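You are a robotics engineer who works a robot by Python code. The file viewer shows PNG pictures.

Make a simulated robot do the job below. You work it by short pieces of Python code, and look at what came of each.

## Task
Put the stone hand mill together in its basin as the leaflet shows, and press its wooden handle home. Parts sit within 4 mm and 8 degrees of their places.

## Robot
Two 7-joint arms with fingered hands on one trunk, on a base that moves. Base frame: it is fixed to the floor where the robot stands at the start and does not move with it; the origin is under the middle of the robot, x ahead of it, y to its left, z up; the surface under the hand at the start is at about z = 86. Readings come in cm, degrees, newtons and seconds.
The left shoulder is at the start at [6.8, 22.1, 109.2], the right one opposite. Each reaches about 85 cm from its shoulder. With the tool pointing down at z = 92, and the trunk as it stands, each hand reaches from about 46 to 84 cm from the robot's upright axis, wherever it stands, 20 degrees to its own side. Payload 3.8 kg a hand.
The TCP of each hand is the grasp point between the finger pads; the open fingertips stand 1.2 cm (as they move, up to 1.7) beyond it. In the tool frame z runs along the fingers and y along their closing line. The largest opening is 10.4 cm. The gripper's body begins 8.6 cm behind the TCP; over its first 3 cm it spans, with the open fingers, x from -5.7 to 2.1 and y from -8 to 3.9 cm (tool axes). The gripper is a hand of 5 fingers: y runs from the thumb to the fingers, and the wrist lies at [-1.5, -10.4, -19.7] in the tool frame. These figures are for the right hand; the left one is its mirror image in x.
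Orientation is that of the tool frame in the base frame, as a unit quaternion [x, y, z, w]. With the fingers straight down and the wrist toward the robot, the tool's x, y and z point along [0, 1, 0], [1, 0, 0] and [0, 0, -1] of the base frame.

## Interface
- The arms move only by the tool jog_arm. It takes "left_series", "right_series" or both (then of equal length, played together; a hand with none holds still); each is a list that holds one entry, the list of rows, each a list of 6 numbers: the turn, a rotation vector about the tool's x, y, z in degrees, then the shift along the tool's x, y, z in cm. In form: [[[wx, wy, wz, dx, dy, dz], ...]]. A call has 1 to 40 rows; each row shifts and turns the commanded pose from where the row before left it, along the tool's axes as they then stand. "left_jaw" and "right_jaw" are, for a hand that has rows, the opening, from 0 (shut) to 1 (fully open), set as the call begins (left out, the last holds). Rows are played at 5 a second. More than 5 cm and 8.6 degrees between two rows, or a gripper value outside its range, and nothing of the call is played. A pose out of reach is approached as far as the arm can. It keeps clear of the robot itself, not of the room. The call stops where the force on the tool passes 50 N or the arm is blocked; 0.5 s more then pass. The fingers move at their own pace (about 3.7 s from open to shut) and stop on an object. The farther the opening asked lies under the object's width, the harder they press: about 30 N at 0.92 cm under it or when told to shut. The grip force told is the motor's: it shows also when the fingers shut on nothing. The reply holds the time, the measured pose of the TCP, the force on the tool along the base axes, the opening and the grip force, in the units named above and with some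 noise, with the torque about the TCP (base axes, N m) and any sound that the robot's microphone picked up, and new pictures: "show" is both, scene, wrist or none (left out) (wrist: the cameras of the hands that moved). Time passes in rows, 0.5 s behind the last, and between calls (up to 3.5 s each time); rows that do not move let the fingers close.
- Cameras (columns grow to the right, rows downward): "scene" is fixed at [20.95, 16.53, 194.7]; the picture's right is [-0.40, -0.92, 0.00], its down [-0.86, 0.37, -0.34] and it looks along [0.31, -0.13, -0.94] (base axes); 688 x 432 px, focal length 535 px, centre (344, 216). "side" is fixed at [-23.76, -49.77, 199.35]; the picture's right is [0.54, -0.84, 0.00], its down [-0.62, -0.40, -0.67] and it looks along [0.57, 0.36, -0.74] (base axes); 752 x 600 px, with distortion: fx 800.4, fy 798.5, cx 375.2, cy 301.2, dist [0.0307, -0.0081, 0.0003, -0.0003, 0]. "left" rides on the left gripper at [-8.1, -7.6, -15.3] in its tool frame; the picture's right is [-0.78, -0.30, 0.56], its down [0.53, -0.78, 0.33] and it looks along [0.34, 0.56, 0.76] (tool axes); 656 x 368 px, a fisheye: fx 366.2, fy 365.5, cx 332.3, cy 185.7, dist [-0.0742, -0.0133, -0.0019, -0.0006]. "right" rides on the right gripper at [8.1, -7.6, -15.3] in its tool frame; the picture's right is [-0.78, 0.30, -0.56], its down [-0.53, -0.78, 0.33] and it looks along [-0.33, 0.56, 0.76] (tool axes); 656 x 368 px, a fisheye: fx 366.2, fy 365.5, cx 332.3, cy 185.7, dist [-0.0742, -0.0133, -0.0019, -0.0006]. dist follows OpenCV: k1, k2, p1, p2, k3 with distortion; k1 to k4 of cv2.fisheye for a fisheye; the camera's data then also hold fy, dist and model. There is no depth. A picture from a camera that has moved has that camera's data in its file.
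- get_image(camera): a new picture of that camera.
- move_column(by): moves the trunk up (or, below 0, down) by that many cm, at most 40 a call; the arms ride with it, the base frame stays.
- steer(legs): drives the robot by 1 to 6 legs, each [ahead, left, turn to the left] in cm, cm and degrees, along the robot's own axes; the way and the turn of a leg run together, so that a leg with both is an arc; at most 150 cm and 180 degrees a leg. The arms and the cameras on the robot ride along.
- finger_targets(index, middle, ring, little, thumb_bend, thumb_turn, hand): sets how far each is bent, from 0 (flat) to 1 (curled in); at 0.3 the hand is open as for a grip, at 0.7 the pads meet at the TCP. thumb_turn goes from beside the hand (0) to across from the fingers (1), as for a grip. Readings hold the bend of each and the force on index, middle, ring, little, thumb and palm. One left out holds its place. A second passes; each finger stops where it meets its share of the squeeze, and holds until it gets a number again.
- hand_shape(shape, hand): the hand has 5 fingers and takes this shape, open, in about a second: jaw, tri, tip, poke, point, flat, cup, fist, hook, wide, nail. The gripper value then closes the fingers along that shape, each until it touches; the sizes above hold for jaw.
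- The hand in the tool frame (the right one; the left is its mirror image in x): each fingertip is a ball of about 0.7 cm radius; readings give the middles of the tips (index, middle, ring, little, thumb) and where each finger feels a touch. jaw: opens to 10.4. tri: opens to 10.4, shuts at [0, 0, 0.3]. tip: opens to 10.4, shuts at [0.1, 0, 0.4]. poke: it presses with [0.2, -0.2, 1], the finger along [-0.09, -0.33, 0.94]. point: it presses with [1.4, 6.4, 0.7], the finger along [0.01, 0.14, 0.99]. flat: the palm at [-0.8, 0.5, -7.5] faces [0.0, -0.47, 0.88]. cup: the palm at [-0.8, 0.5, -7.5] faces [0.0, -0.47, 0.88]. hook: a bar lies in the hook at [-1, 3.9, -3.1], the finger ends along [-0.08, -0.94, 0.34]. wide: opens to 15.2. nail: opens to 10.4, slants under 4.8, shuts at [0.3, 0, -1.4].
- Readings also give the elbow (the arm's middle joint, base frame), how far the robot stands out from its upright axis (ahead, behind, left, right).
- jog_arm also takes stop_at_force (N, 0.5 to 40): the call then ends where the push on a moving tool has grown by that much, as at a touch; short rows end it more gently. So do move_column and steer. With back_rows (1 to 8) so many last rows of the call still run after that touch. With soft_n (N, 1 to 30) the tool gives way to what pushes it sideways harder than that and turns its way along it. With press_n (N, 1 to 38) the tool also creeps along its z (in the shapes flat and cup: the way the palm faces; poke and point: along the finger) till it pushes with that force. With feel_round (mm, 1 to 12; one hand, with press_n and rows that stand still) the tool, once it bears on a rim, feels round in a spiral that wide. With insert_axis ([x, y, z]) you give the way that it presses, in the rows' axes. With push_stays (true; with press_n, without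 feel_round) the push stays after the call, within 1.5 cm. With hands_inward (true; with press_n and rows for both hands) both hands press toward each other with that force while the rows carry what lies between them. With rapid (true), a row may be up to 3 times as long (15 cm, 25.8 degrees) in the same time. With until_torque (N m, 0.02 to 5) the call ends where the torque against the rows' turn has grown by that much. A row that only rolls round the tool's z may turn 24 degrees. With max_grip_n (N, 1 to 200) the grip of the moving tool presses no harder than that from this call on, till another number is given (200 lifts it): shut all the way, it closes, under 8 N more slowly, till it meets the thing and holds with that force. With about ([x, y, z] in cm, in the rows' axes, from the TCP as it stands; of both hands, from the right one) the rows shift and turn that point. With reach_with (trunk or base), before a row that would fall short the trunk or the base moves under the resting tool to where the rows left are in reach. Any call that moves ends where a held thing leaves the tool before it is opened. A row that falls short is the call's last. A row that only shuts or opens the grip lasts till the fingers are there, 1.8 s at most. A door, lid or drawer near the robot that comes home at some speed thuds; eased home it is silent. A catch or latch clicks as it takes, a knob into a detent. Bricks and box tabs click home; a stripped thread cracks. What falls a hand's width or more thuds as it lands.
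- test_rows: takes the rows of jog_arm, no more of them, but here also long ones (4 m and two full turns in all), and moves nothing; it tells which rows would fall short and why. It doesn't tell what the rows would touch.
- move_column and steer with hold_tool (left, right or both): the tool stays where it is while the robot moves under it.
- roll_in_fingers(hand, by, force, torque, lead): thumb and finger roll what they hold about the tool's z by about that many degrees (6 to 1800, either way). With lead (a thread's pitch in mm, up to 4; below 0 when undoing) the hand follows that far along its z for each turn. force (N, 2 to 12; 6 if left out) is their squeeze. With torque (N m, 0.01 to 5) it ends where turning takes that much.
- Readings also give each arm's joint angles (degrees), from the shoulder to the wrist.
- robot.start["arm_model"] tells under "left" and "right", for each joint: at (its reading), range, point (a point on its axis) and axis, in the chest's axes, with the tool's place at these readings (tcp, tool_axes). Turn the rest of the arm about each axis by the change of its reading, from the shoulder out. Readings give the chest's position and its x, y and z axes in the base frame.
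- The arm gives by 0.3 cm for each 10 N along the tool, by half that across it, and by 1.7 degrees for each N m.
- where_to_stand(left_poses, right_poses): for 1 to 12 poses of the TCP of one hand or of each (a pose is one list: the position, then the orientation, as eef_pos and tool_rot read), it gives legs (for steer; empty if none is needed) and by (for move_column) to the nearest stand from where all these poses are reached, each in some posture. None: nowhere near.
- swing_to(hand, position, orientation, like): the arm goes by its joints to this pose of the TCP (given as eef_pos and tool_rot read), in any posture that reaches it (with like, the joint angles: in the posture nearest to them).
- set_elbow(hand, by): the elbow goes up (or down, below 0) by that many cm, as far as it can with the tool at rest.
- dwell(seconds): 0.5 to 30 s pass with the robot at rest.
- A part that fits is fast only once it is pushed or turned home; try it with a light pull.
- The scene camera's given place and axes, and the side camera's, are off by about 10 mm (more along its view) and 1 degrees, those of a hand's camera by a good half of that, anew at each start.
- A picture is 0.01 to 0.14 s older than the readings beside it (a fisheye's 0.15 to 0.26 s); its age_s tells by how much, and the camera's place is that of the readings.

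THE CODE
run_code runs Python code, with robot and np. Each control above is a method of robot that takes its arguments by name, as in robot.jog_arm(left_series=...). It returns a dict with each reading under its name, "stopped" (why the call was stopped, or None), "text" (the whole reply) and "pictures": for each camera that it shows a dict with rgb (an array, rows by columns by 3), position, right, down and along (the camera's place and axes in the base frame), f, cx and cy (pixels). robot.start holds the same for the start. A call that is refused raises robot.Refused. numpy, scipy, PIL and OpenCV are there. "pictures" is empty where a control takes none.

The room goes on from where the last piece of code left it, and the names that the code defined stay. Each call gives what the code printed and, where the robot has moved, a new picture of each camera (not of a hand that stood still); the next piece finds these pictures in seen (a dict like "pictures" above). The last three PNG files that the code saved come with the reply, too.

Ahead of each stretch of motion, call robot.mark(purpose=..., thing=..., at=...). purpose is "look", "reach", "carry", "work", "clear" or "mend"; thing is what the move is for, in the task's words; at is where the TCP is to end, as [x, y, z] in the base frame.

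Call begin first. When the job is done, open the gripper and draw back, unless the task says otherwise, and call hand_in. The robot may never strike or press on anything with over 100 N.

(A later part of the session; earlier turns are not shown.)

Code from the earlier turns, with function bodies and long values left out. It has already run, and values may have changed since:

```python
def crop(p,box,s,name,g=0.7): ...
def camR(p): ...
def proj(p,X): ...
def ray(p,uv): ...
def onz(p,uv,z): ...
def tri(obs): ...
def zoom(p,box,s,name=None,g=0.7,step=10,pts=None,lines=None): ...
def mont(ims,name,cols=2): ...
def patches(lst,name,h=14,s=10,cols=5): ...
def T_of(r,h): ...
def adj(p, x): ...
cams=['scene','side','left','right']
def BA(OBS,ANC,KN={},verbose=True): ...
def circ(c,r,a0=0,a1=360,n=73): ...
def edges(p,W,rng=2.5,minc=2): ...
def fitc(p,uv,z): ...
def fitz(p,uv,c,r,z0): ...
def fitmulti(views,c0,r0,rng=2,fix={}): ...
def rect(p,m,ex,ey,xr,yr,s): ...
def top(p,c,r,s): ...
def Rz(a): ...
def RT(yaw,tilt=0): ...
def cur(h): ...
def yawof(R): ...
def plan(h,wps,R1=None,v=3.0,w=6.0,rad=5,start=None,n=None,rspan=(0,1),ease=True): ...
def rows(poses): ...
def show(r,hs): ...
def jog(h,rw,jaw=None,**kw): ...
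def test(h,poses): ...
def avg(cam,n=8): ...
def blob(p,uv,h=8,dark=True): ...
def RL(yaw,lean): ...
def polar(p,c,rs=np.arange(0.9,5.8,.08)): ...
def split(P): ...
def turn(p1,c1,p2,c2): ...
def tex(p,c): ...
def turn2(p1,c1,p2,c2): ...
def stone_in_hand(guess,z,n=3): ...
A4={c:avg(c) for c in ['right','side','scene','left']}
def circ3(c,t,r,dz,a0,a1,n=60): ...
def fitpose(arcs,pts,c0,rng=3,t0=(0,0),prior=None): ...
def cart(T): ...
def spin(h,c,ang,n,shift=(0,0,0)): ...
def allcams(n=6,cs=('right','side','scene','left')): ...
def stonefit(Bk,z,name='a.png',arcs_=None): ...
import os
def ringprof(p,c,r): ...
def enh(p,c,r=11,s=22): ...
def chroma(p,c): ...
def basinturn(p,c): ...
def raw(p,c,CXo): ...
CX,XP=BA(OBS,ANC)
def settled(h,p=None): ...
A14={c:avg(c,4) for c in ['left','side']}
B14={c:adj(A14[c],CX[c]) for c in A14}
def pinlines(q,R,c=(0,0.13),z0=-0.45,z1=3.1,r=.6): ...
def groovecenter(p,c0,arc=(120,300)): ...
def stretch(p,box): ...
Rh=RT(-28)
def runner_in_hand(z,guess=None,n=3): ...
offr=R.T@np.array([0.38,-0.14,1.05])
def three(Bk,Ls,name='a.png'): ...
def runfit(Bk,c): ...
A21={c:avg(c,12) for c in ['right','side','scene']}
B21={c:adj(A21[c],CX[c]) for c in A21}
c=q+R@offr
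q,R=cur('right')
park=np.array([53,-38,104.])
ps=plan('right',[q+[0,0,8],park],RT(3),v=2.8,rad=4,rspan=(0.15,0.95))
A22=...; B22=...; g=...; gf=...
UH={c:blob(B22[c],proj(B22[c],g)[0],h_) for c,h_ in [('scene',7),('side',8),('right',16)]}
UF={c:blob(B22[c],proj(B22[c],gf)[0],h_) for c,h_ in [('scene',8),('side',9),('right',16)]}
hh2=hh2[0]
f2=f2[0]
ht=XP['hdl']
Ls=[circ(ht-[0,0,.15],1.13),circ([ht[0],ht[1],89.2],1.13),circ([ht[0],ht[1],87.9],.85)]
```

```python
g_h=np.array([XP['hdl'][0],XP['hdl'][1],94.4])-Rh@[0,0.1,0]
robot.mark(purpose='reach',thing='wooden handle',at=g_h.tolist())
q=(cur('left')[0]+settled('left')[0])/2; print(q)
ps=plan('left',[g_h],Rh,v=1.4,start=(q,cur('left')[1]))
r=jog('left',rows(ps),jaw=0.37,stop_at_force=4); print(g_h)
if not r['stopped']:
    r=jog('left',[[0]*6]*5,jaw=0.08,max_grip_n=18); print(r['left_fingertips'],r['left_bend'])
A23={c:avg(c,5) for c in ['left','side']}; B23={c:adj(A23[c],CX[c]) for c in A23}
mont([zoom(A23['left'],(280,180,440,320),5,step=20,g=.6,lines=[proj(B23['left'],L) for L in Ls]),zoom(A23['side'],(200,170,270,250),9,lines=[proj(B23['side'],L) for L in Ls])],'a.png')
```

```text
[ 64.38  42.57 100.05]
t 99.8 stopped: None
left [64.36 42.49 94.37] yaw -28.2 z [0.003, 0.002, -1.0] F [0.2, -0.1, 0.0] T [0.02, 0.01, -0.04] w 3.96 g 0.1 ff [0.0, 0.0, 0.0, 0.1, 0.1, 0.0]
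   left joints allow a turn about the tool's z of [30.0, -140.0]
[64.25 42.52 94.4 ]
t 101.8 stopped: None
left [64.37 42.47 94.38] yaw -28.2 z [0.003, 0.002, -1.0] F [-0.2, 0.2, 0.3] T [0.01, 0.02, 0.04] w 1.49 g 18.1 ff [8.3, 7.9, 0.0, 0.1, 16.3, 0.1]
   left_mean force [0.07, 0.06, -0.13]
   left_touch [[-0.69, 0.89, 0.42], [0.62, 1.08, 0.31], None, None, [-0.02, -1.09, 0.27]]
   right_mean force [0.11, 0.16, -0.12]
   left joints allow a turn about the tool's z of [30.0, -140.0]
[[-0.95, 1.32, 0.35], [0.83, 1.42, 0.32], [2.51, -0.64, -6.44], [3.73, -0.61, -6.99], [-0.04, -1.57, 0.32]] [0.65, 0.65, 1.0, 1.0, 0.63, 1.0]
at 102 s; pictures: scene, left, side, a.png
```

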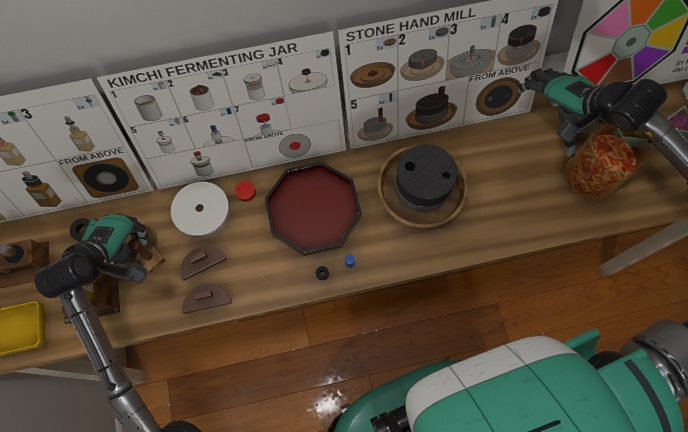

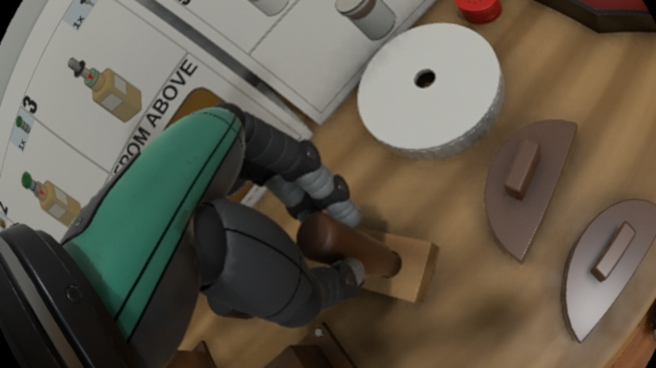

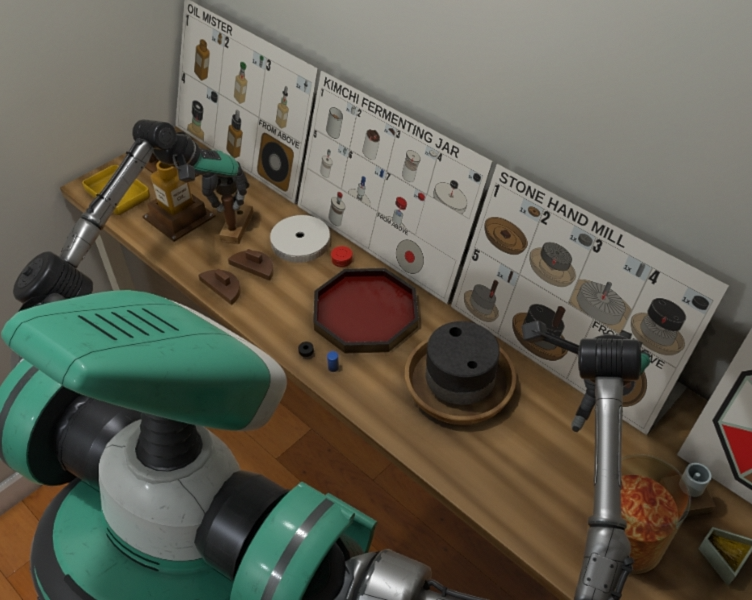

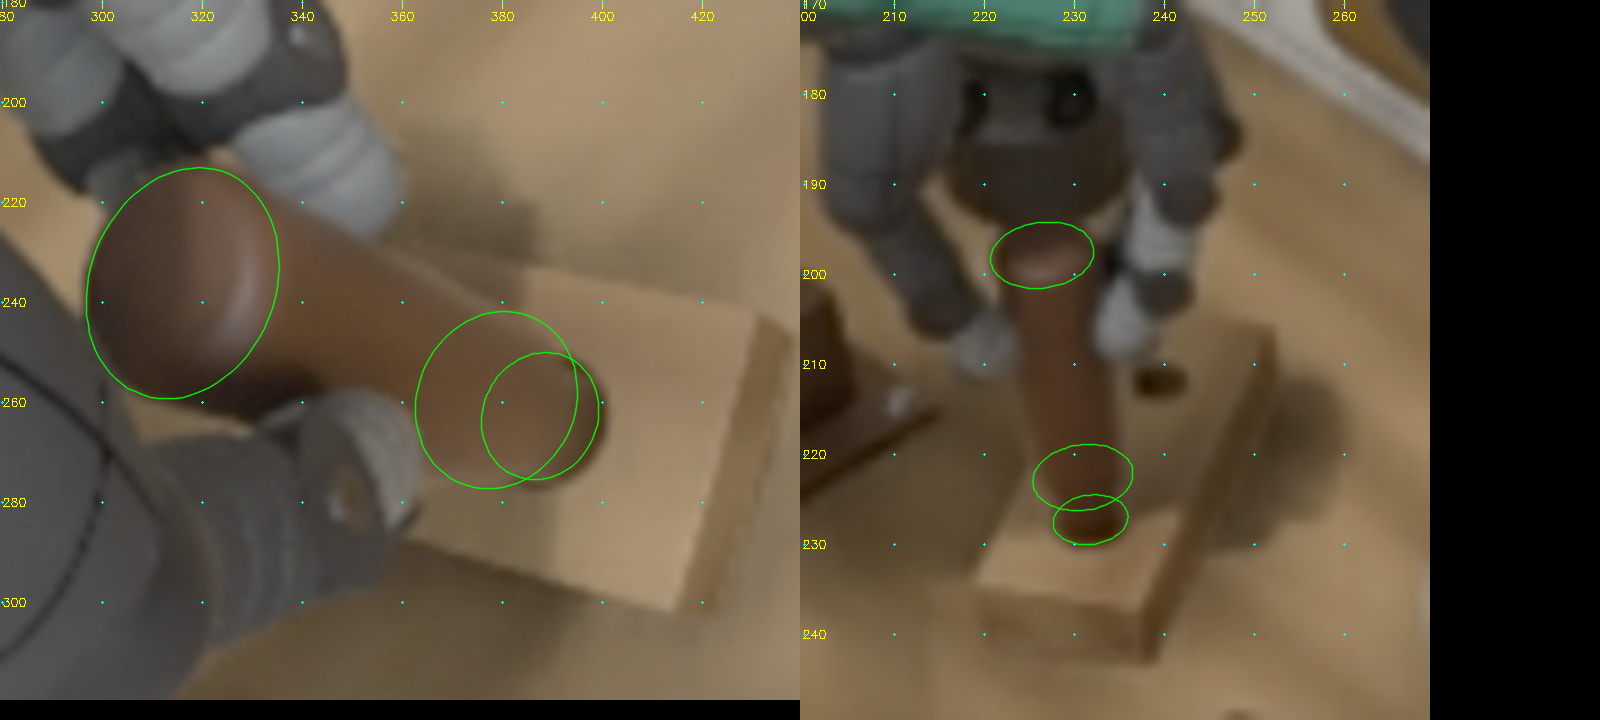

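```python
Rq=RT(-50)
t_h=np.array([hh2[0],hh2[1],105.6])
q,R=cur('left')
up=[(q+[0,0,z],R) for z in [0,0.3,0.8,1.5,2.4]]
ps=up+plan('left',[q+[0,0,8],[55,-7,108.3],t_h+[0,0,2.2],t_h],Rq,v=3.6,rad=5,start=up[-1],rspan=(0.15,0.9))[1:]
tt=test('left',ps+[(t_h-[0,0,4],Rq)]); print(len(ps),tt)
if tt.startswith('every'):
    robot.mark(purpose='carry',thing='wooden handle',at=(t_h-[0,0,2]).tolist())
    r=jog('left',rows(ps)); print(r['left_fingertips'],t_h,r['left_joint angles'])
    A24={c:avg(c,12) for c in cams}; B24={c:adj(A24[c],CX[c]) for c in A24}
    q,R=cur('left'); print(settled('left')[0])
    def hview(Bk,Ls,name='a.png'):
        f=lambda c:[proj(Bk[c],L) for L in Ls]
        mont([zoom(Bk['left'],(290,200,430,300),5.5,step=10,g=.45,lines=f('left')),zoom(Bk['side'],(440,310,505,380),9,g=.45,lines=f('side')),zoom(Bk['scene'],(415,140,480,205),9,g=.45,lines=f('scene')),zoom(Bk['right'],(30,20,160,130),5.5,g=.45,lines=f('right'))],name)
    Lh=[q+circ([0,0,z],rr)@R.T for z,rr in [(-1.4,1.12),(8,.77)]]+[circ(hh2,.8)]
    hview(B24,Lh); hview(B24,[],'b.png')
```

```text
27 every row is in reach
left fingertips at the last pose, as now bent (base frame): [[53.3, -20.3, 101.5], [54.7, -19.2, 101.5], [54.7, -16.6, 108.2], [55.7, -15.8, 108.8], [52.2, -17.5, 101.6]]
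t 107.5 stopped: None
left [ 53.29 -18.63 105.87] yaw -49.9 z [-0.002, -0.001, -1.0] F [-0.2, -0.1, -0.6] T [0.01, 0.02, 0.0] w 1.49 g 17.8 ff [9.5, 7.6, 0.0, 0.0, 16.6, 0.0]
   left_touch [[-0.72, 0.83, 0.39], [0.55, 1.0, 0.26], None, None, [0.02, -1.1, 0.32]]
   left joints allow a turn about the tool's z of [50.0, -70.0]
[[-0.87, 1.35, 0.41], [0.95, 1.43, 0.24], [2.51, -0.35, -6.49], [3.66, -0.48, -7.08], [-0.04, -1.57, 0.32]] [ 53.09 -18.72 105.6 ] [105.4, -2.6, -65.7, 70.1, 71.5, -79.5, 21.0]
[ 53.15 -18.57 105.85]
at 108 s; pictures: scene, left, side, a.png, b.png
```

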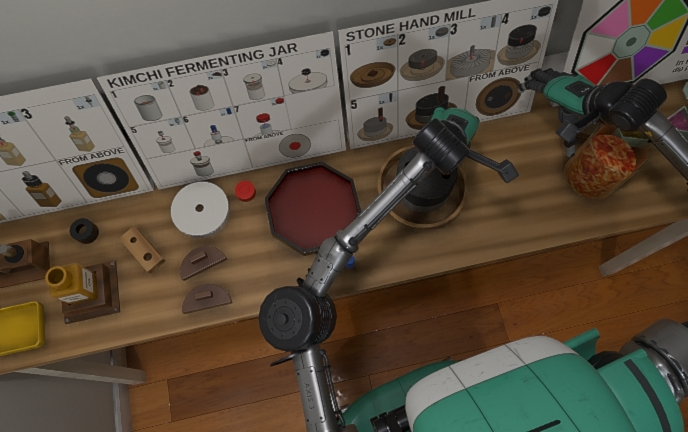

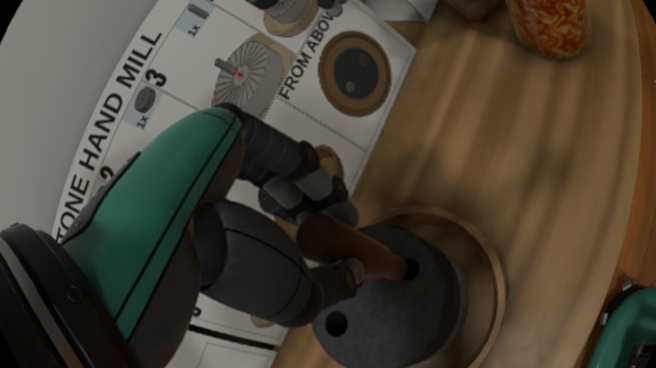

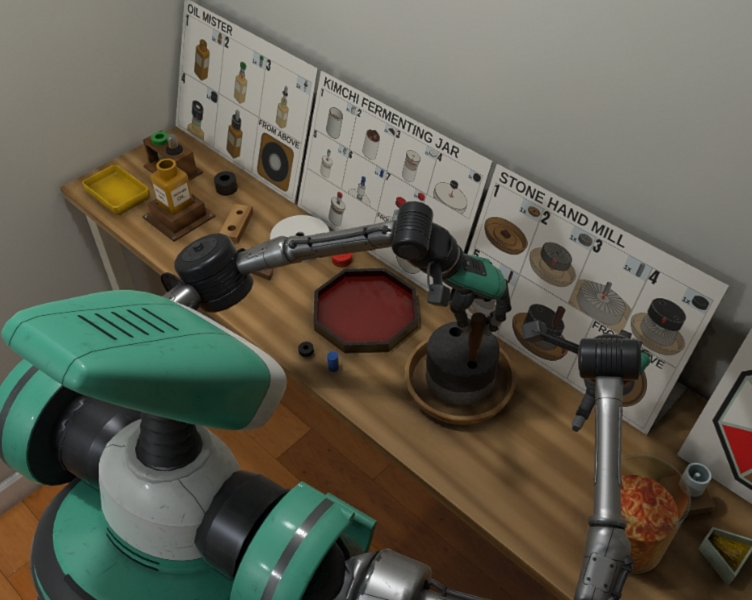

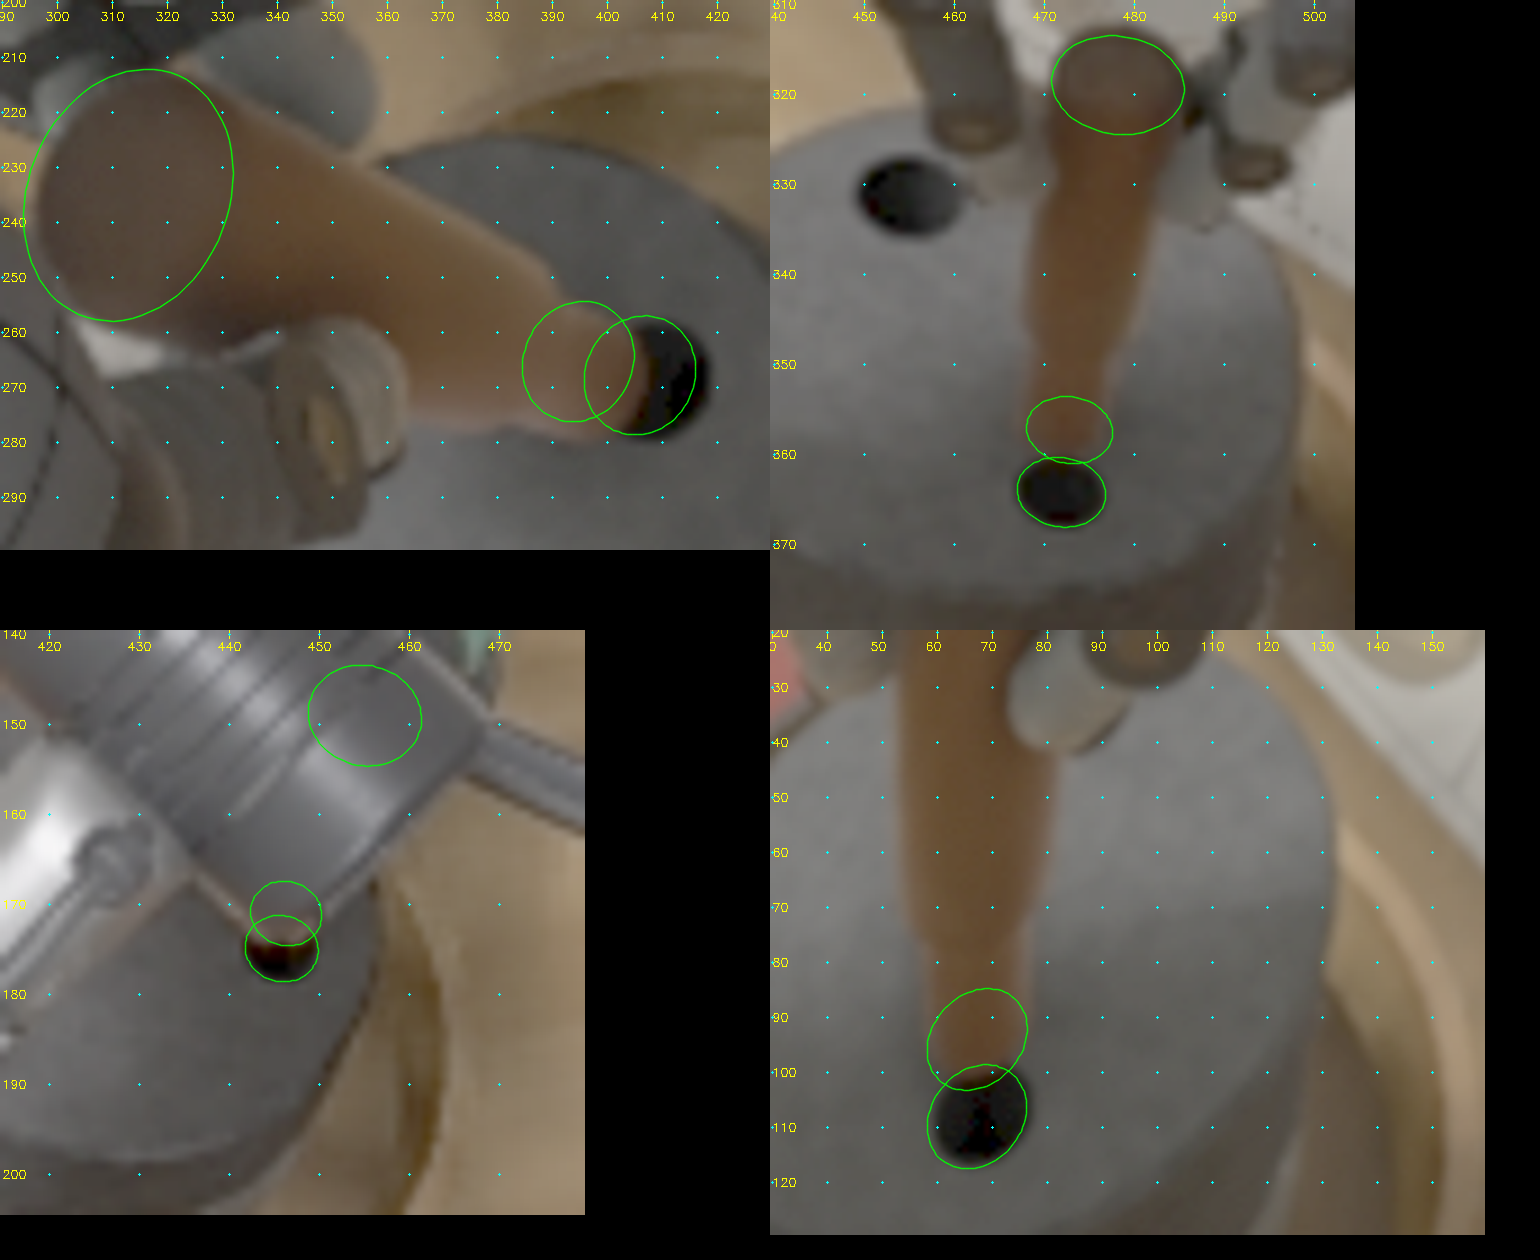

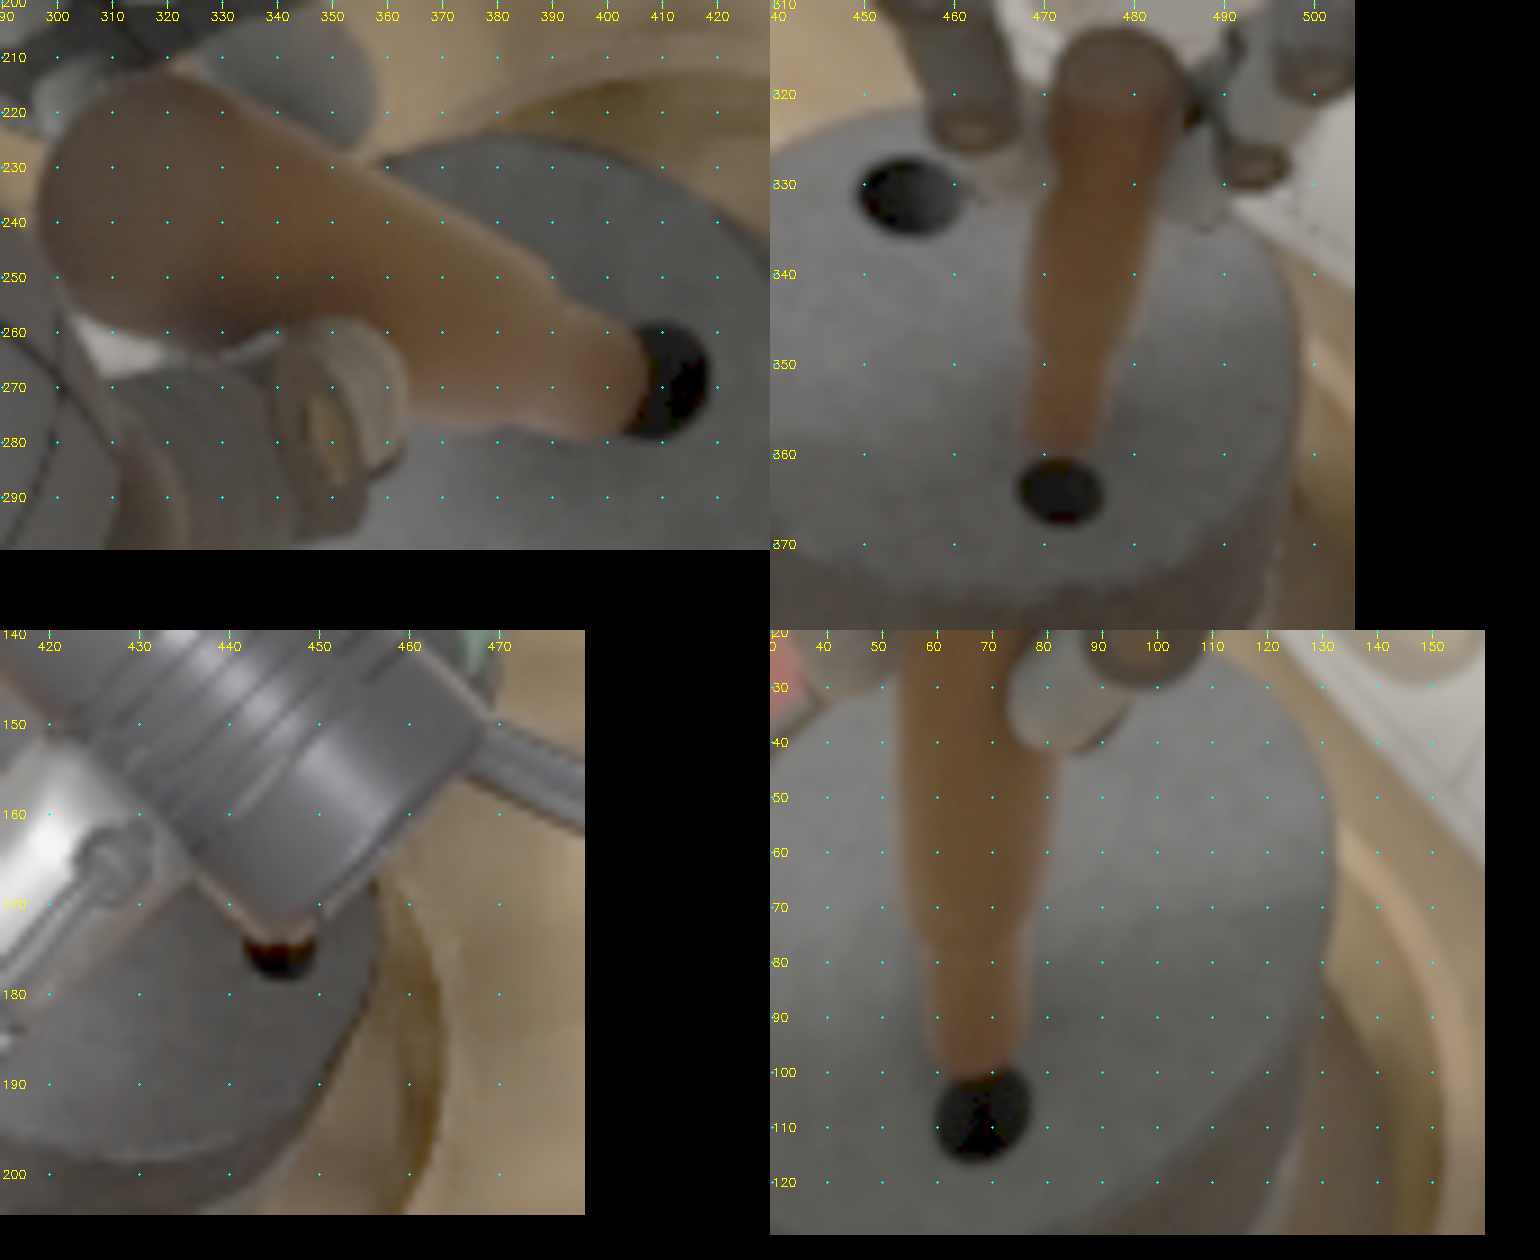

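```python
hp={'left':(408.4,268.7),'side':(471.8,364.1),'right':(68.2,107.3),'scene':(445.7,174.7)}
tp={'left':(397.3,268.3),'side':(471.9,357.0),'right':(67.3,92.3),'scene':(445.8,171.3)}
of={c:proj(B24[c],hh2)[0]-hp[c] for c in hp}
for cs in [['left','side','right'],list(hp)]:
    T_=tri([(B24[c],np.array(tp[c])+of[c]) for c in cs]); print(T_,hh2-T_[0])
tt=tri([(B24['left'],np.array((315.8,235.8))+of['left']),(B24['side'],np.array((477.8,318.2))+of['side'])]); print('top',tt)
for z in [107.2,107.4]: print(onz(B24['left'],np.array((315.8,235.8))+of['left']*1.3,z),onz(B24['side'],(477.8,318.2),z),proj(B24['right'],[[*tt[0][:2],z]]))
print('shoulder',tri([(B24['side'],np.array((473,347))+of['side']),(B24['right'],np.array((66.8,70))+of['right']),(B24['left'],np.array((379,262.3))+of['left'])]))
zoom(B24['right'],(20,0,130,130),8,'a.png',g=.45)
```

```text
(array([ 53.27, -18.5 ,  97.83]), [array([-0.4, -0.1]), array([0., 0.]), array([-0.2,  0.3])]) [-0.18 -0.22 -1.51]
(array([ 53.24, -18.51,  97.87]), [array([-0.2, -0.2]), array([0., 0.]), array([-0.4,  0.4]), array([-0.1, -0.1])]) [-0.15 -0.21 -1.55]
top (array([ 53.11, -18.62, 107.51]), [array([-1.2, -0.4]), array([-0.2,  0.4])])
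[ 53.34 -18.65 107.2 ] [ 53.45 -18.49 107.2 ] [[67.37 -3.73]]
[ 53.18 -18.63 107.4 ] [ 53.29 -18.56 107.4 ] [[67.72 -6.49]]
shoulder (array([ 53.36, -18.46, 100.32]), [array([ 0.3, -0.2]), array([-0.1,  0.2]), array([0.4, 0.6])])
at 108 s; pictures: a.png
```

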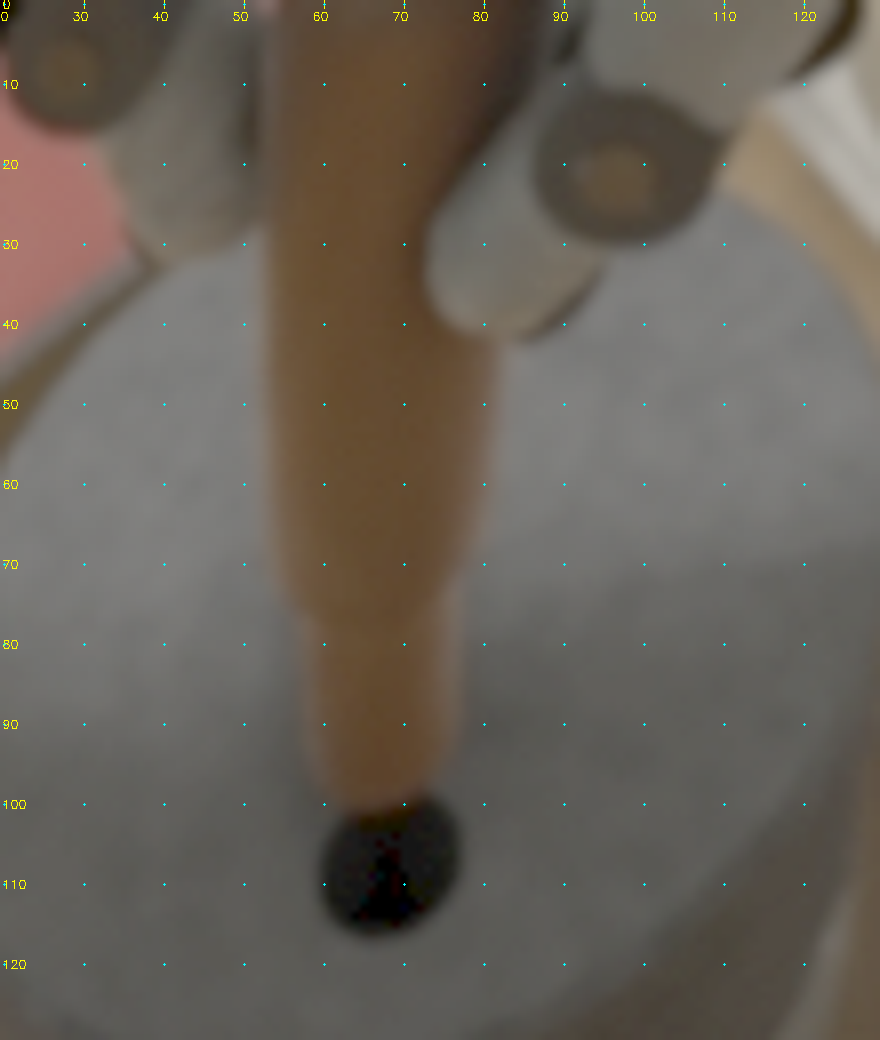

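```python
q,R=cur('left'); q_h0=q.copy(); d=np.array([-0.16,-0.21,0])
ps=[(q,R),(q+d*.6-[0,0,.25],R)]+[(q+d-[0,0,z],R) for z in np.arange(0.55,3.9,0.25)]
r=jog('left',rows(ps),stop_at_force=3); print(cur('left')[0]-q_h0)
A25={c:avg(c,10) for c in cams}; B25={c:adj(A25[c],CX[c]) for c in A25}
hview(B25,[circ(hh2,.8)]); hview(B25,[],'b.png')
```

```text
t 110.4 stopped: stopped in row 12 (left hand): the force on the tool changed by as much as was asked; the commanded pose now lies on the row's line, as far along as the tool got
left [ 53.07 -18.94 103.48] yaw -49.9 z [-0.003, 0.001, -1.0] F [-0.7, 0.2, -0.8] T [0.05, 0.06, -0.02] w 1.49 g 18.3 ff [9.6, 7.3, 0.1, 0.0, 16.8, 0.1]
   left_touch [[-0.7, 0.87, 0.45], [0.66, 1.06, 0.25], None, None, [-0.02, -1.12, 0.24]]
   left joints allow a turn about the tool's z of [60.0, -70.0]
   stopped in row 12 (left hand) the force on the tool changed by as much as was asked; the commanded pose now lies on the row's line, as far along as the tool got
[-0.22 -0.31 -2.39]
at 110 s; pictures: scene, left, side, a.png, b.png
```

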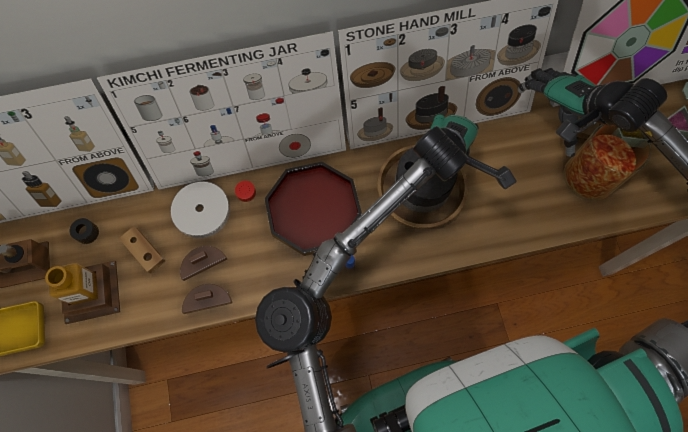

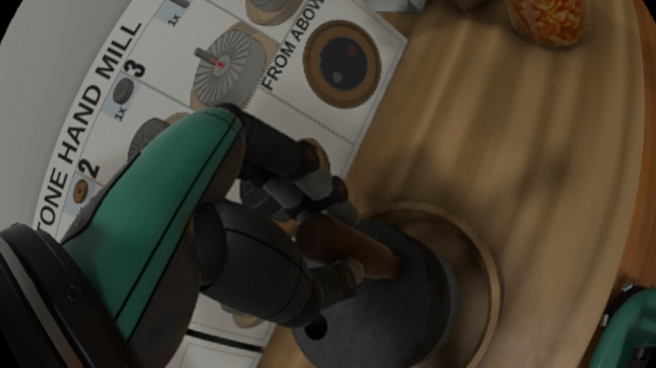

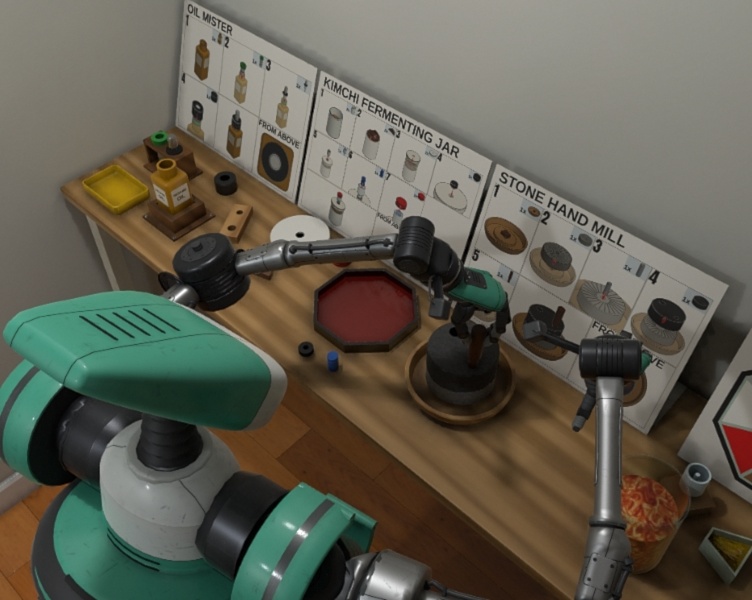

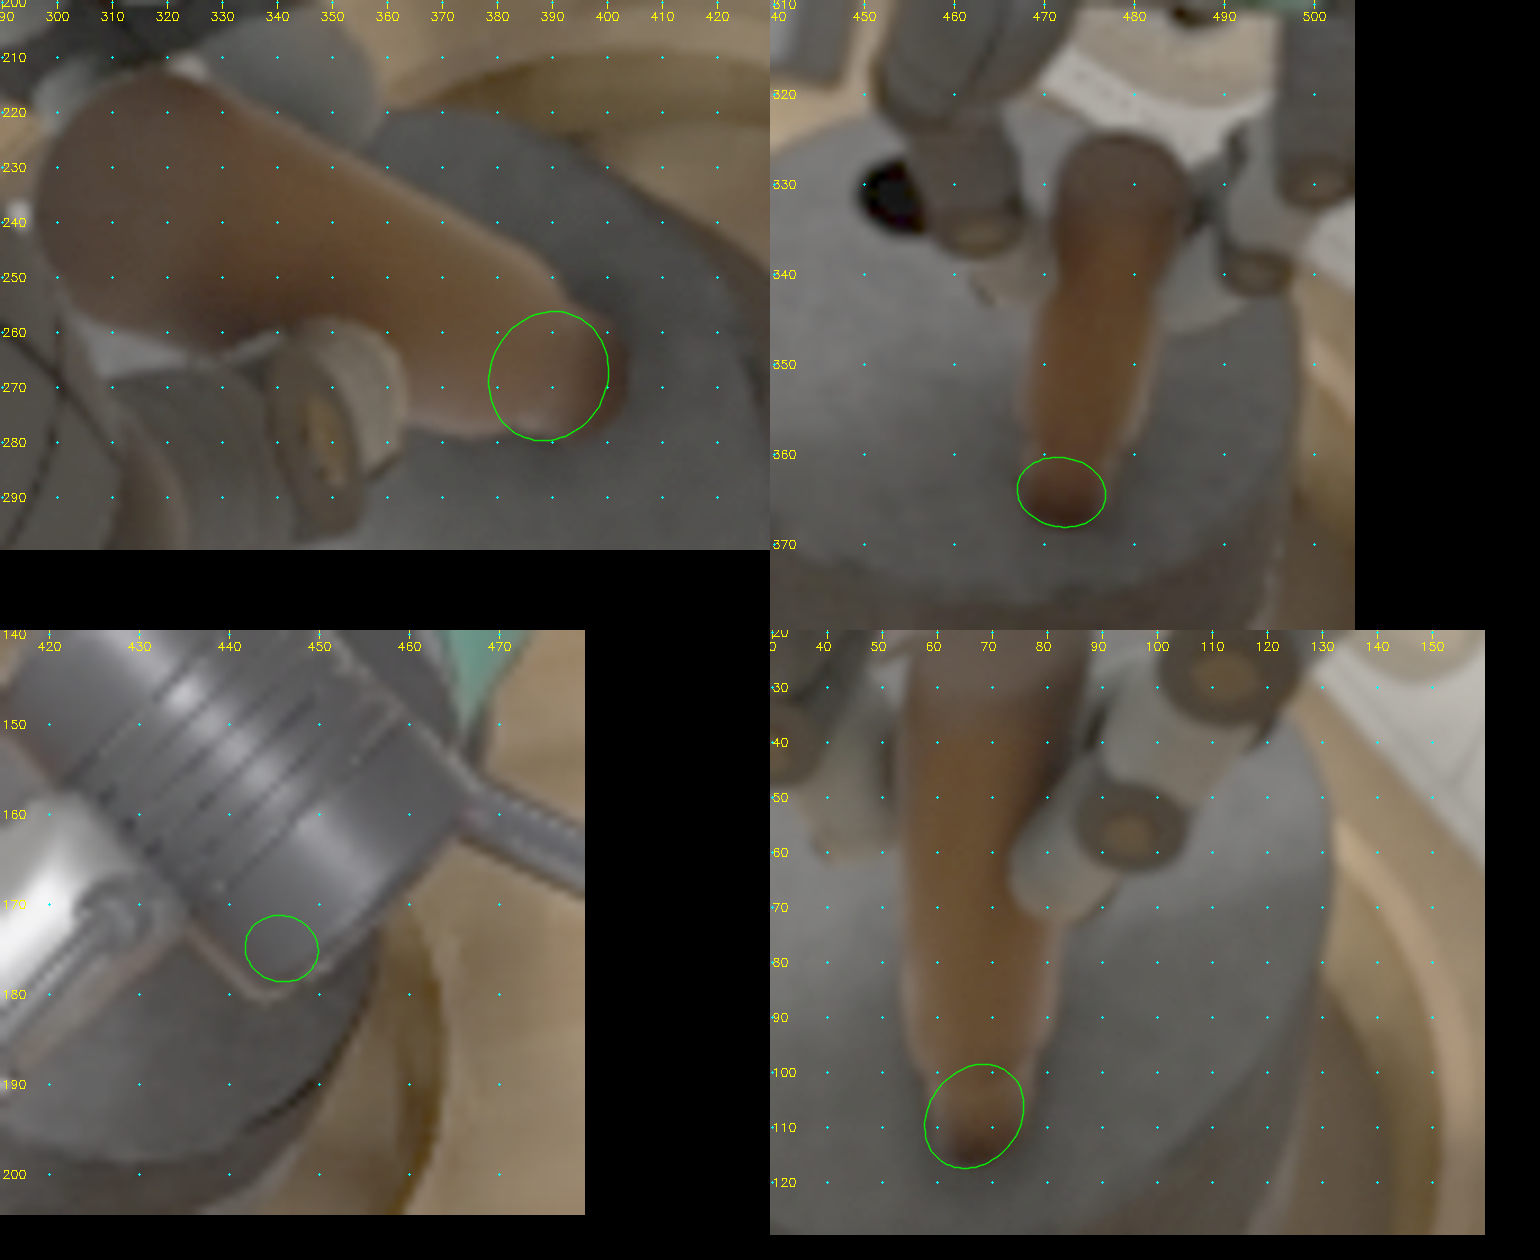

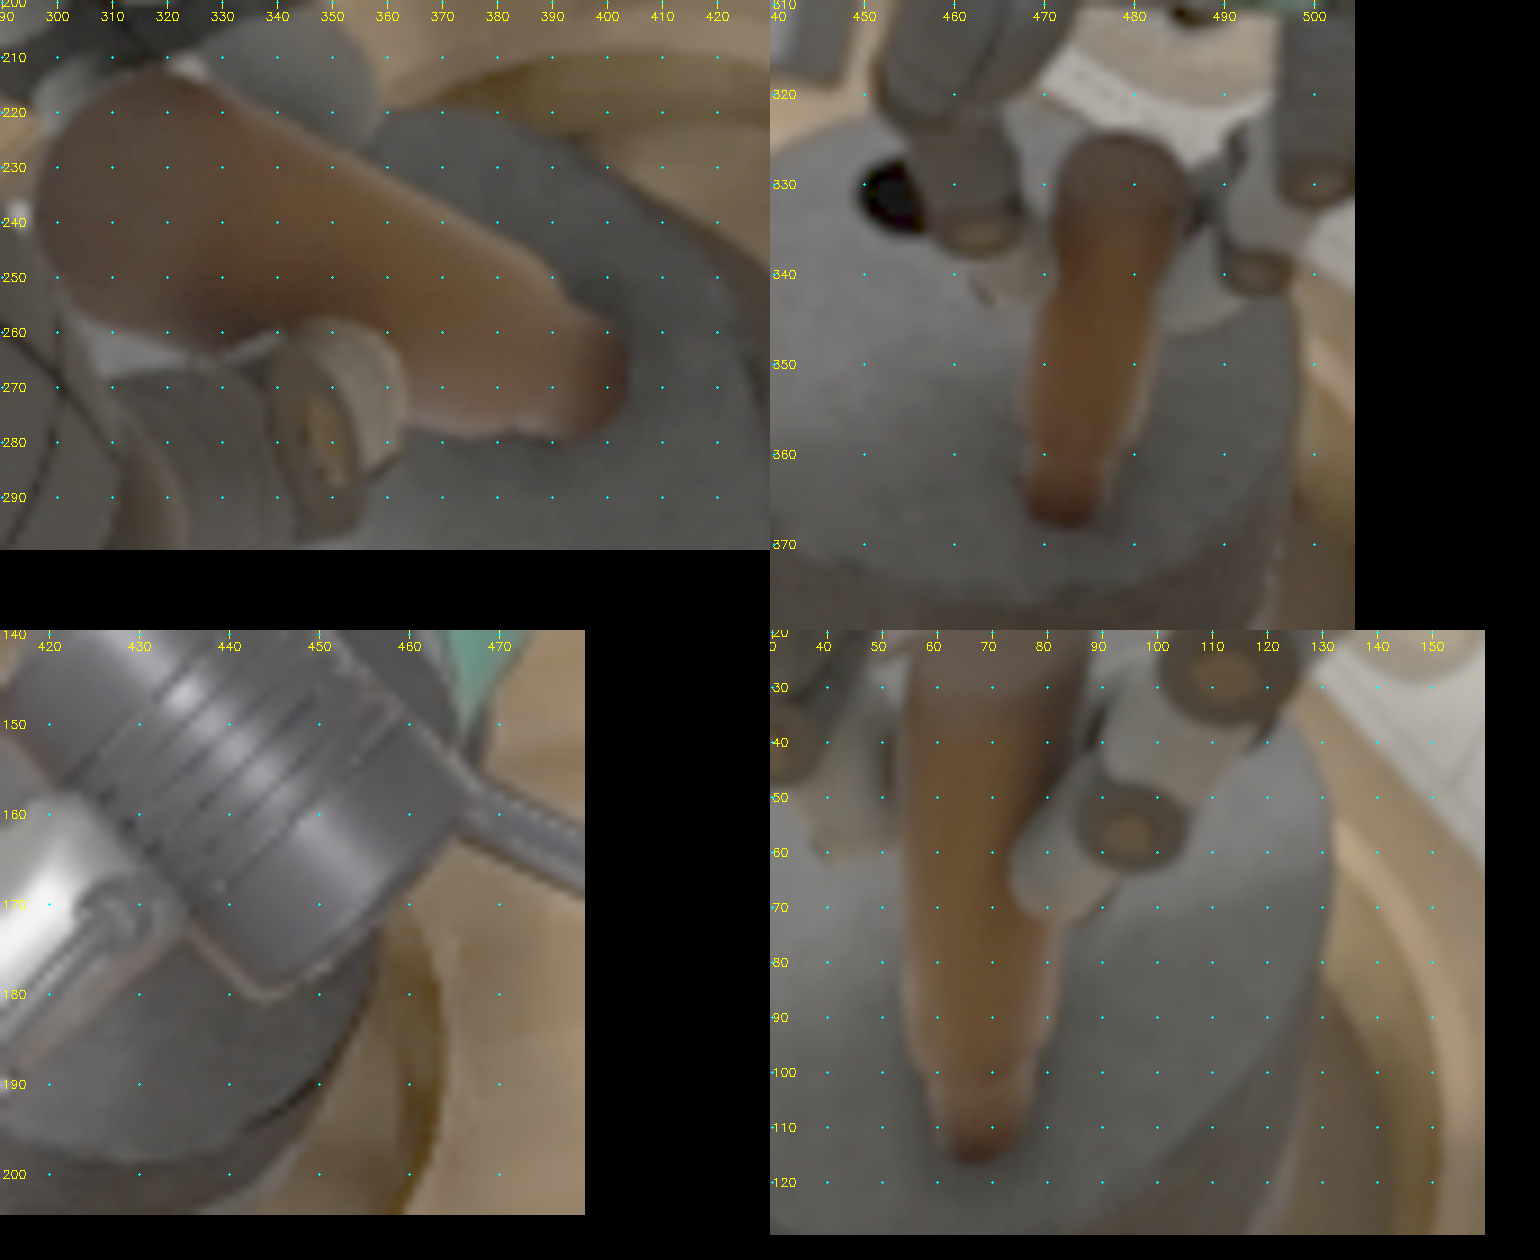

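```python
q,R=cur('left'); d=np.array([0,0.1,0])
robot.mark(purpose='work',thing='wooden handle',at=(q-[0,0,1.1]).tolist())
ps=[(q,R),(q+d*.5,R),(q+d,R)]+[(q+d-[0,0,z],R) for z in np.arange(0.15,2.3,0.15)]
r=jog('left',rows(ps),jaw=0.0,max_grip_n=30,stop_at_force=25); print(cur('left')[0]-q_h0,r['left_fingertips'])
print([l for l in r['text'].split('\n') if not l.startswith(('left','right'))])
A26={c:avg(c,10) for c in cams}; B26={c:adj(A26[c],CX[c]) for c in A26}
hview(B26,[circ(hh2,.8)]); os.remove('b.png')
```

```text
t 114.3 stopped: None
left [ 52.62 -19.21 101.58] yaw -50.0 z [0.003, -0.008, -1.0] F [-4.0, -8.2, 2.9] T [-0.01, -0.02, 0.01] w 0.96 g 29.9 ff [0.0, 8.5, 0.0, 0.1, 0.0, 0.0]
   left_touch [None, [0.69, 0.52, 0.16], None, None, None]
   left joints allow a turn about the tool's z of [60.0, -80.0]
[-0.67 -0.58 -4.29] [[-0.67, 0.27, 0.04], [0.57, 0.75, 0.11], [2.51, -0.35, -6.49], [3.7, -0.56, -6.97], [-0.13, -0.45, -0.13]]
['clock: 114.3', 'trunk travel left (down, up): [-17.7, 28.0]', 'robot x, y, heading: [0.32, -0.1, -0.3]', 'stands out: [62.0, 31.9, 29.0, 56.9]', 'chest position: [2.75, 0.01, 110.12]', 'chest axes: [[0.9792, -0.0004, -0.2027], [0.0006, 1.0, 0.0008], [0.2027, -0.0009, 0.9792]]']
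at 114 s; pictures: scene, left, side, a.png
```

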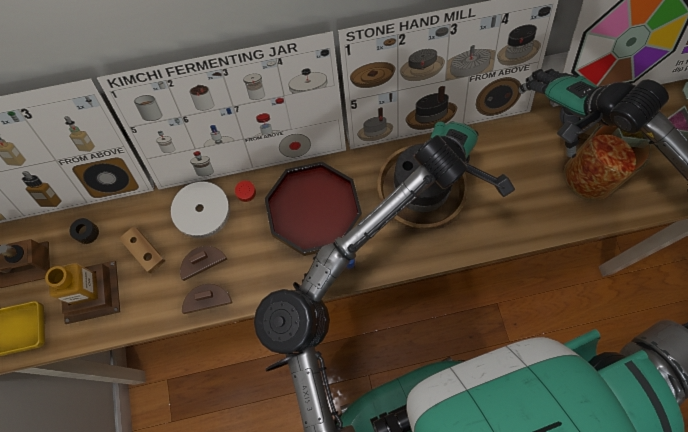

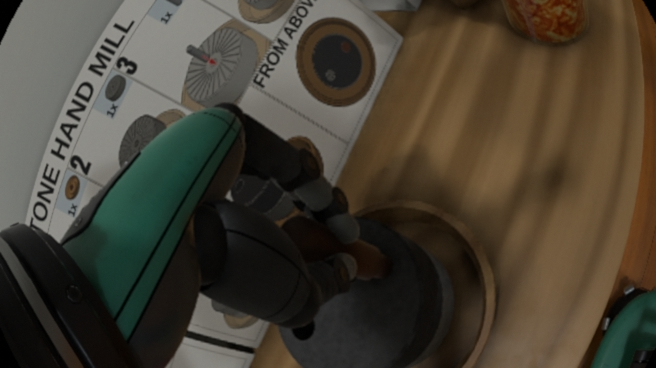

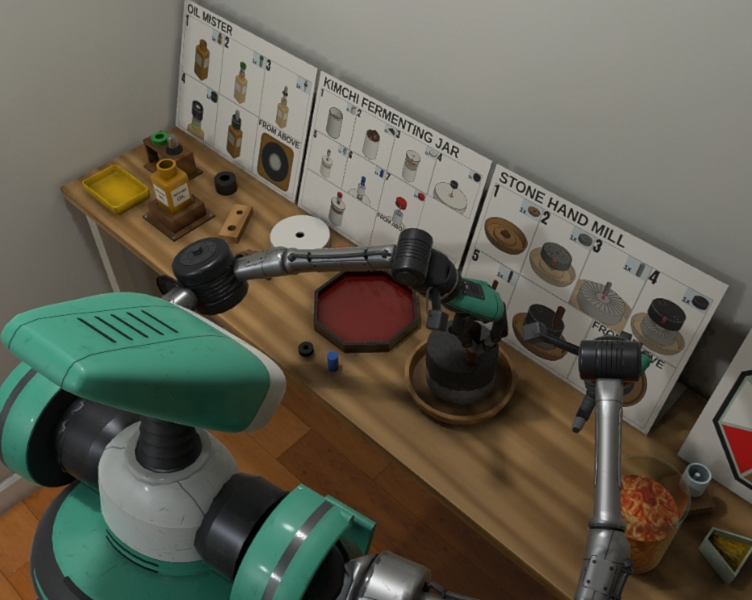

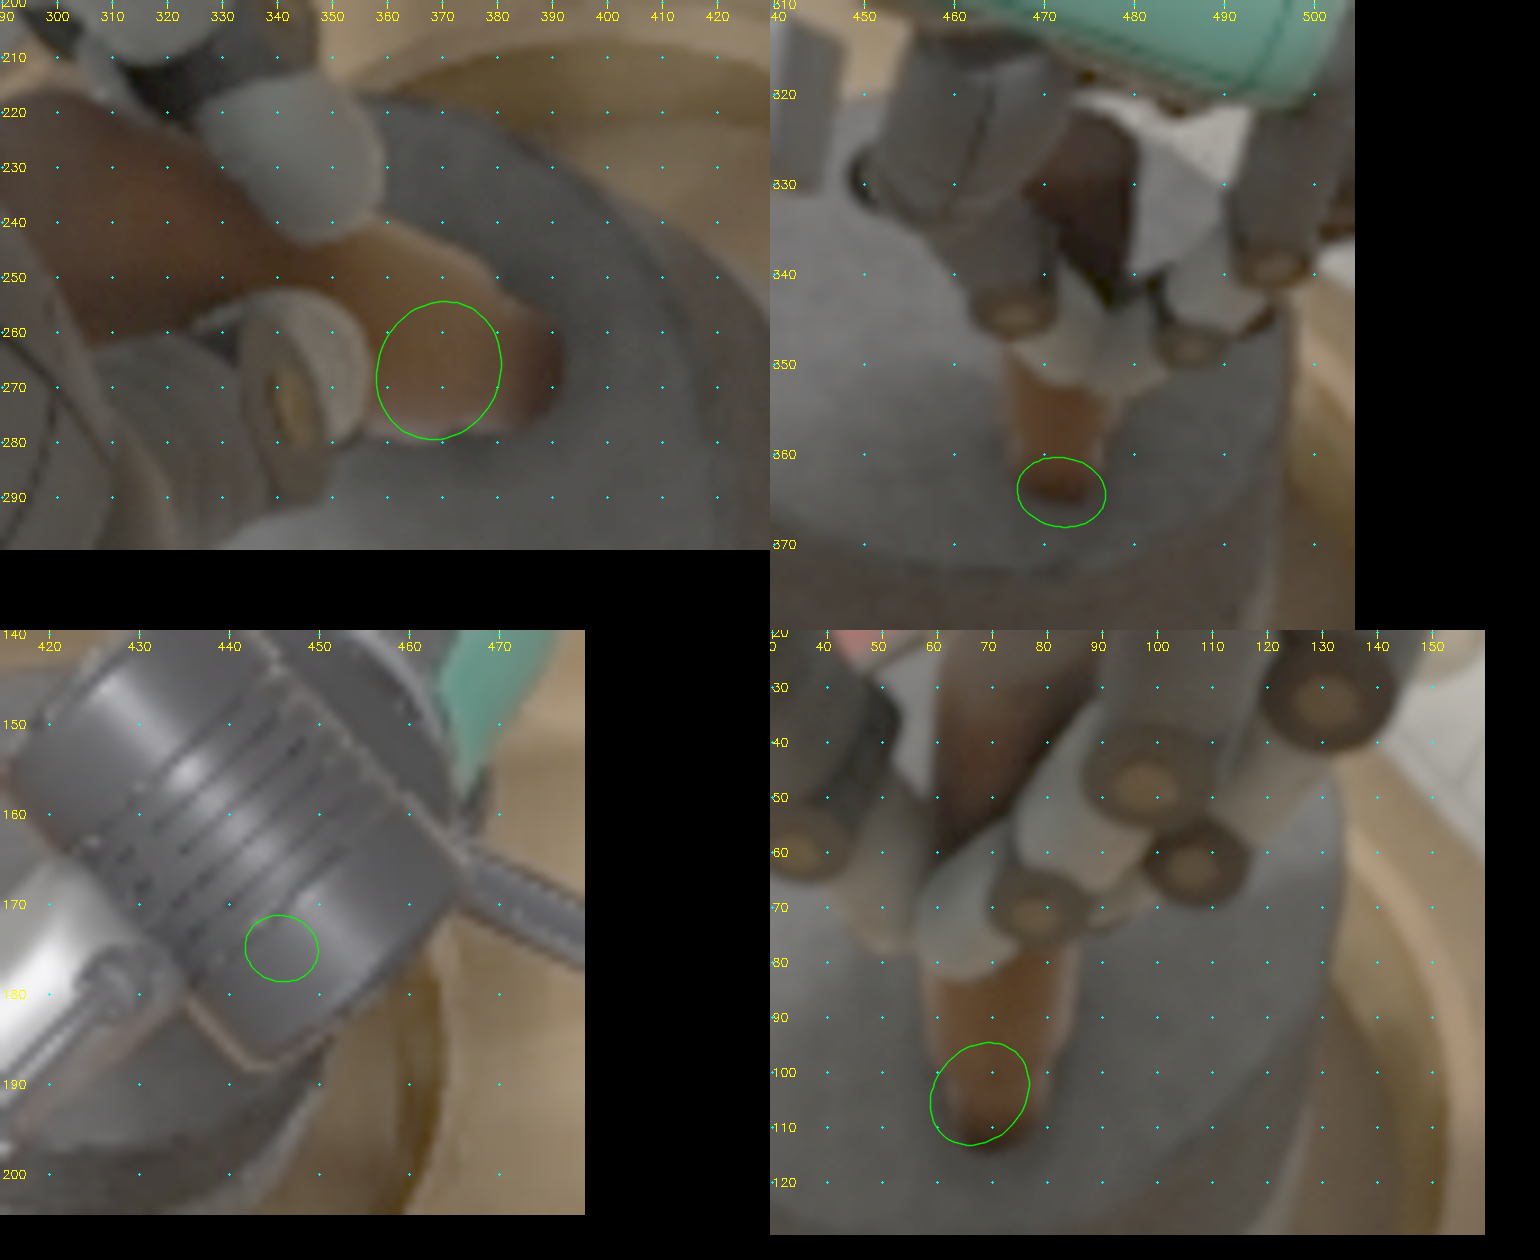

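```python
robot.mark(purpose='mend',thing='wooden handle',at=[53.05,-18.8,101.3])
r=jog('left',[[0]*6]*3,jaw=0.3); print(r['left_fingertips'])
A27={c:avg(c,10) for c in cams}; B27={c:adj(A27[c],CX[c]) for c in A27}
hview(B27,[circ(hh2,.8),circ(hh2+[0,0,8.5],1.12)])
mont([zoom(Ak['side'],(400,295,525,435),4.2,step=20,g=.45) for Ak in [A22,A26,A27]]+[zoom(Ak['right'],(0,10,170,220),2.8,step=20,g=.45) for Ak in [A22,A26,A27]],'b.png',3)
```

```text
t 117.6 stopped: None
left [ 52.49 -19.55 101.58] yaw -50.5 z [0.001, -0.008, -1.0] F [0.3, 0.5, 2.8] T [0.04, -0.05, -0.03] w 3.17 g 0.1 ff [0.0, 0.0, 2.6, 0.0, 0.0, 0.0]
   left_mean force [-0.17, -1.24, 0.58]
   left_touch [None, None, [2.4, -0.52, -3.32], None, None]
   right_mean force [0.04, -0.2, 0.08]
   left joints allow a turn about the tool's z of [60.0, -70.0]
[[-0.9, 2.28, 0.53], [0.83, 2.25, 0.33], [2.49, -0.71, -5.63], [3.55, -0.78, -6.15], [0.11, -2.43, 0.2]]
at 118 s; pictures: scene, left, side, a.png, b.png
```

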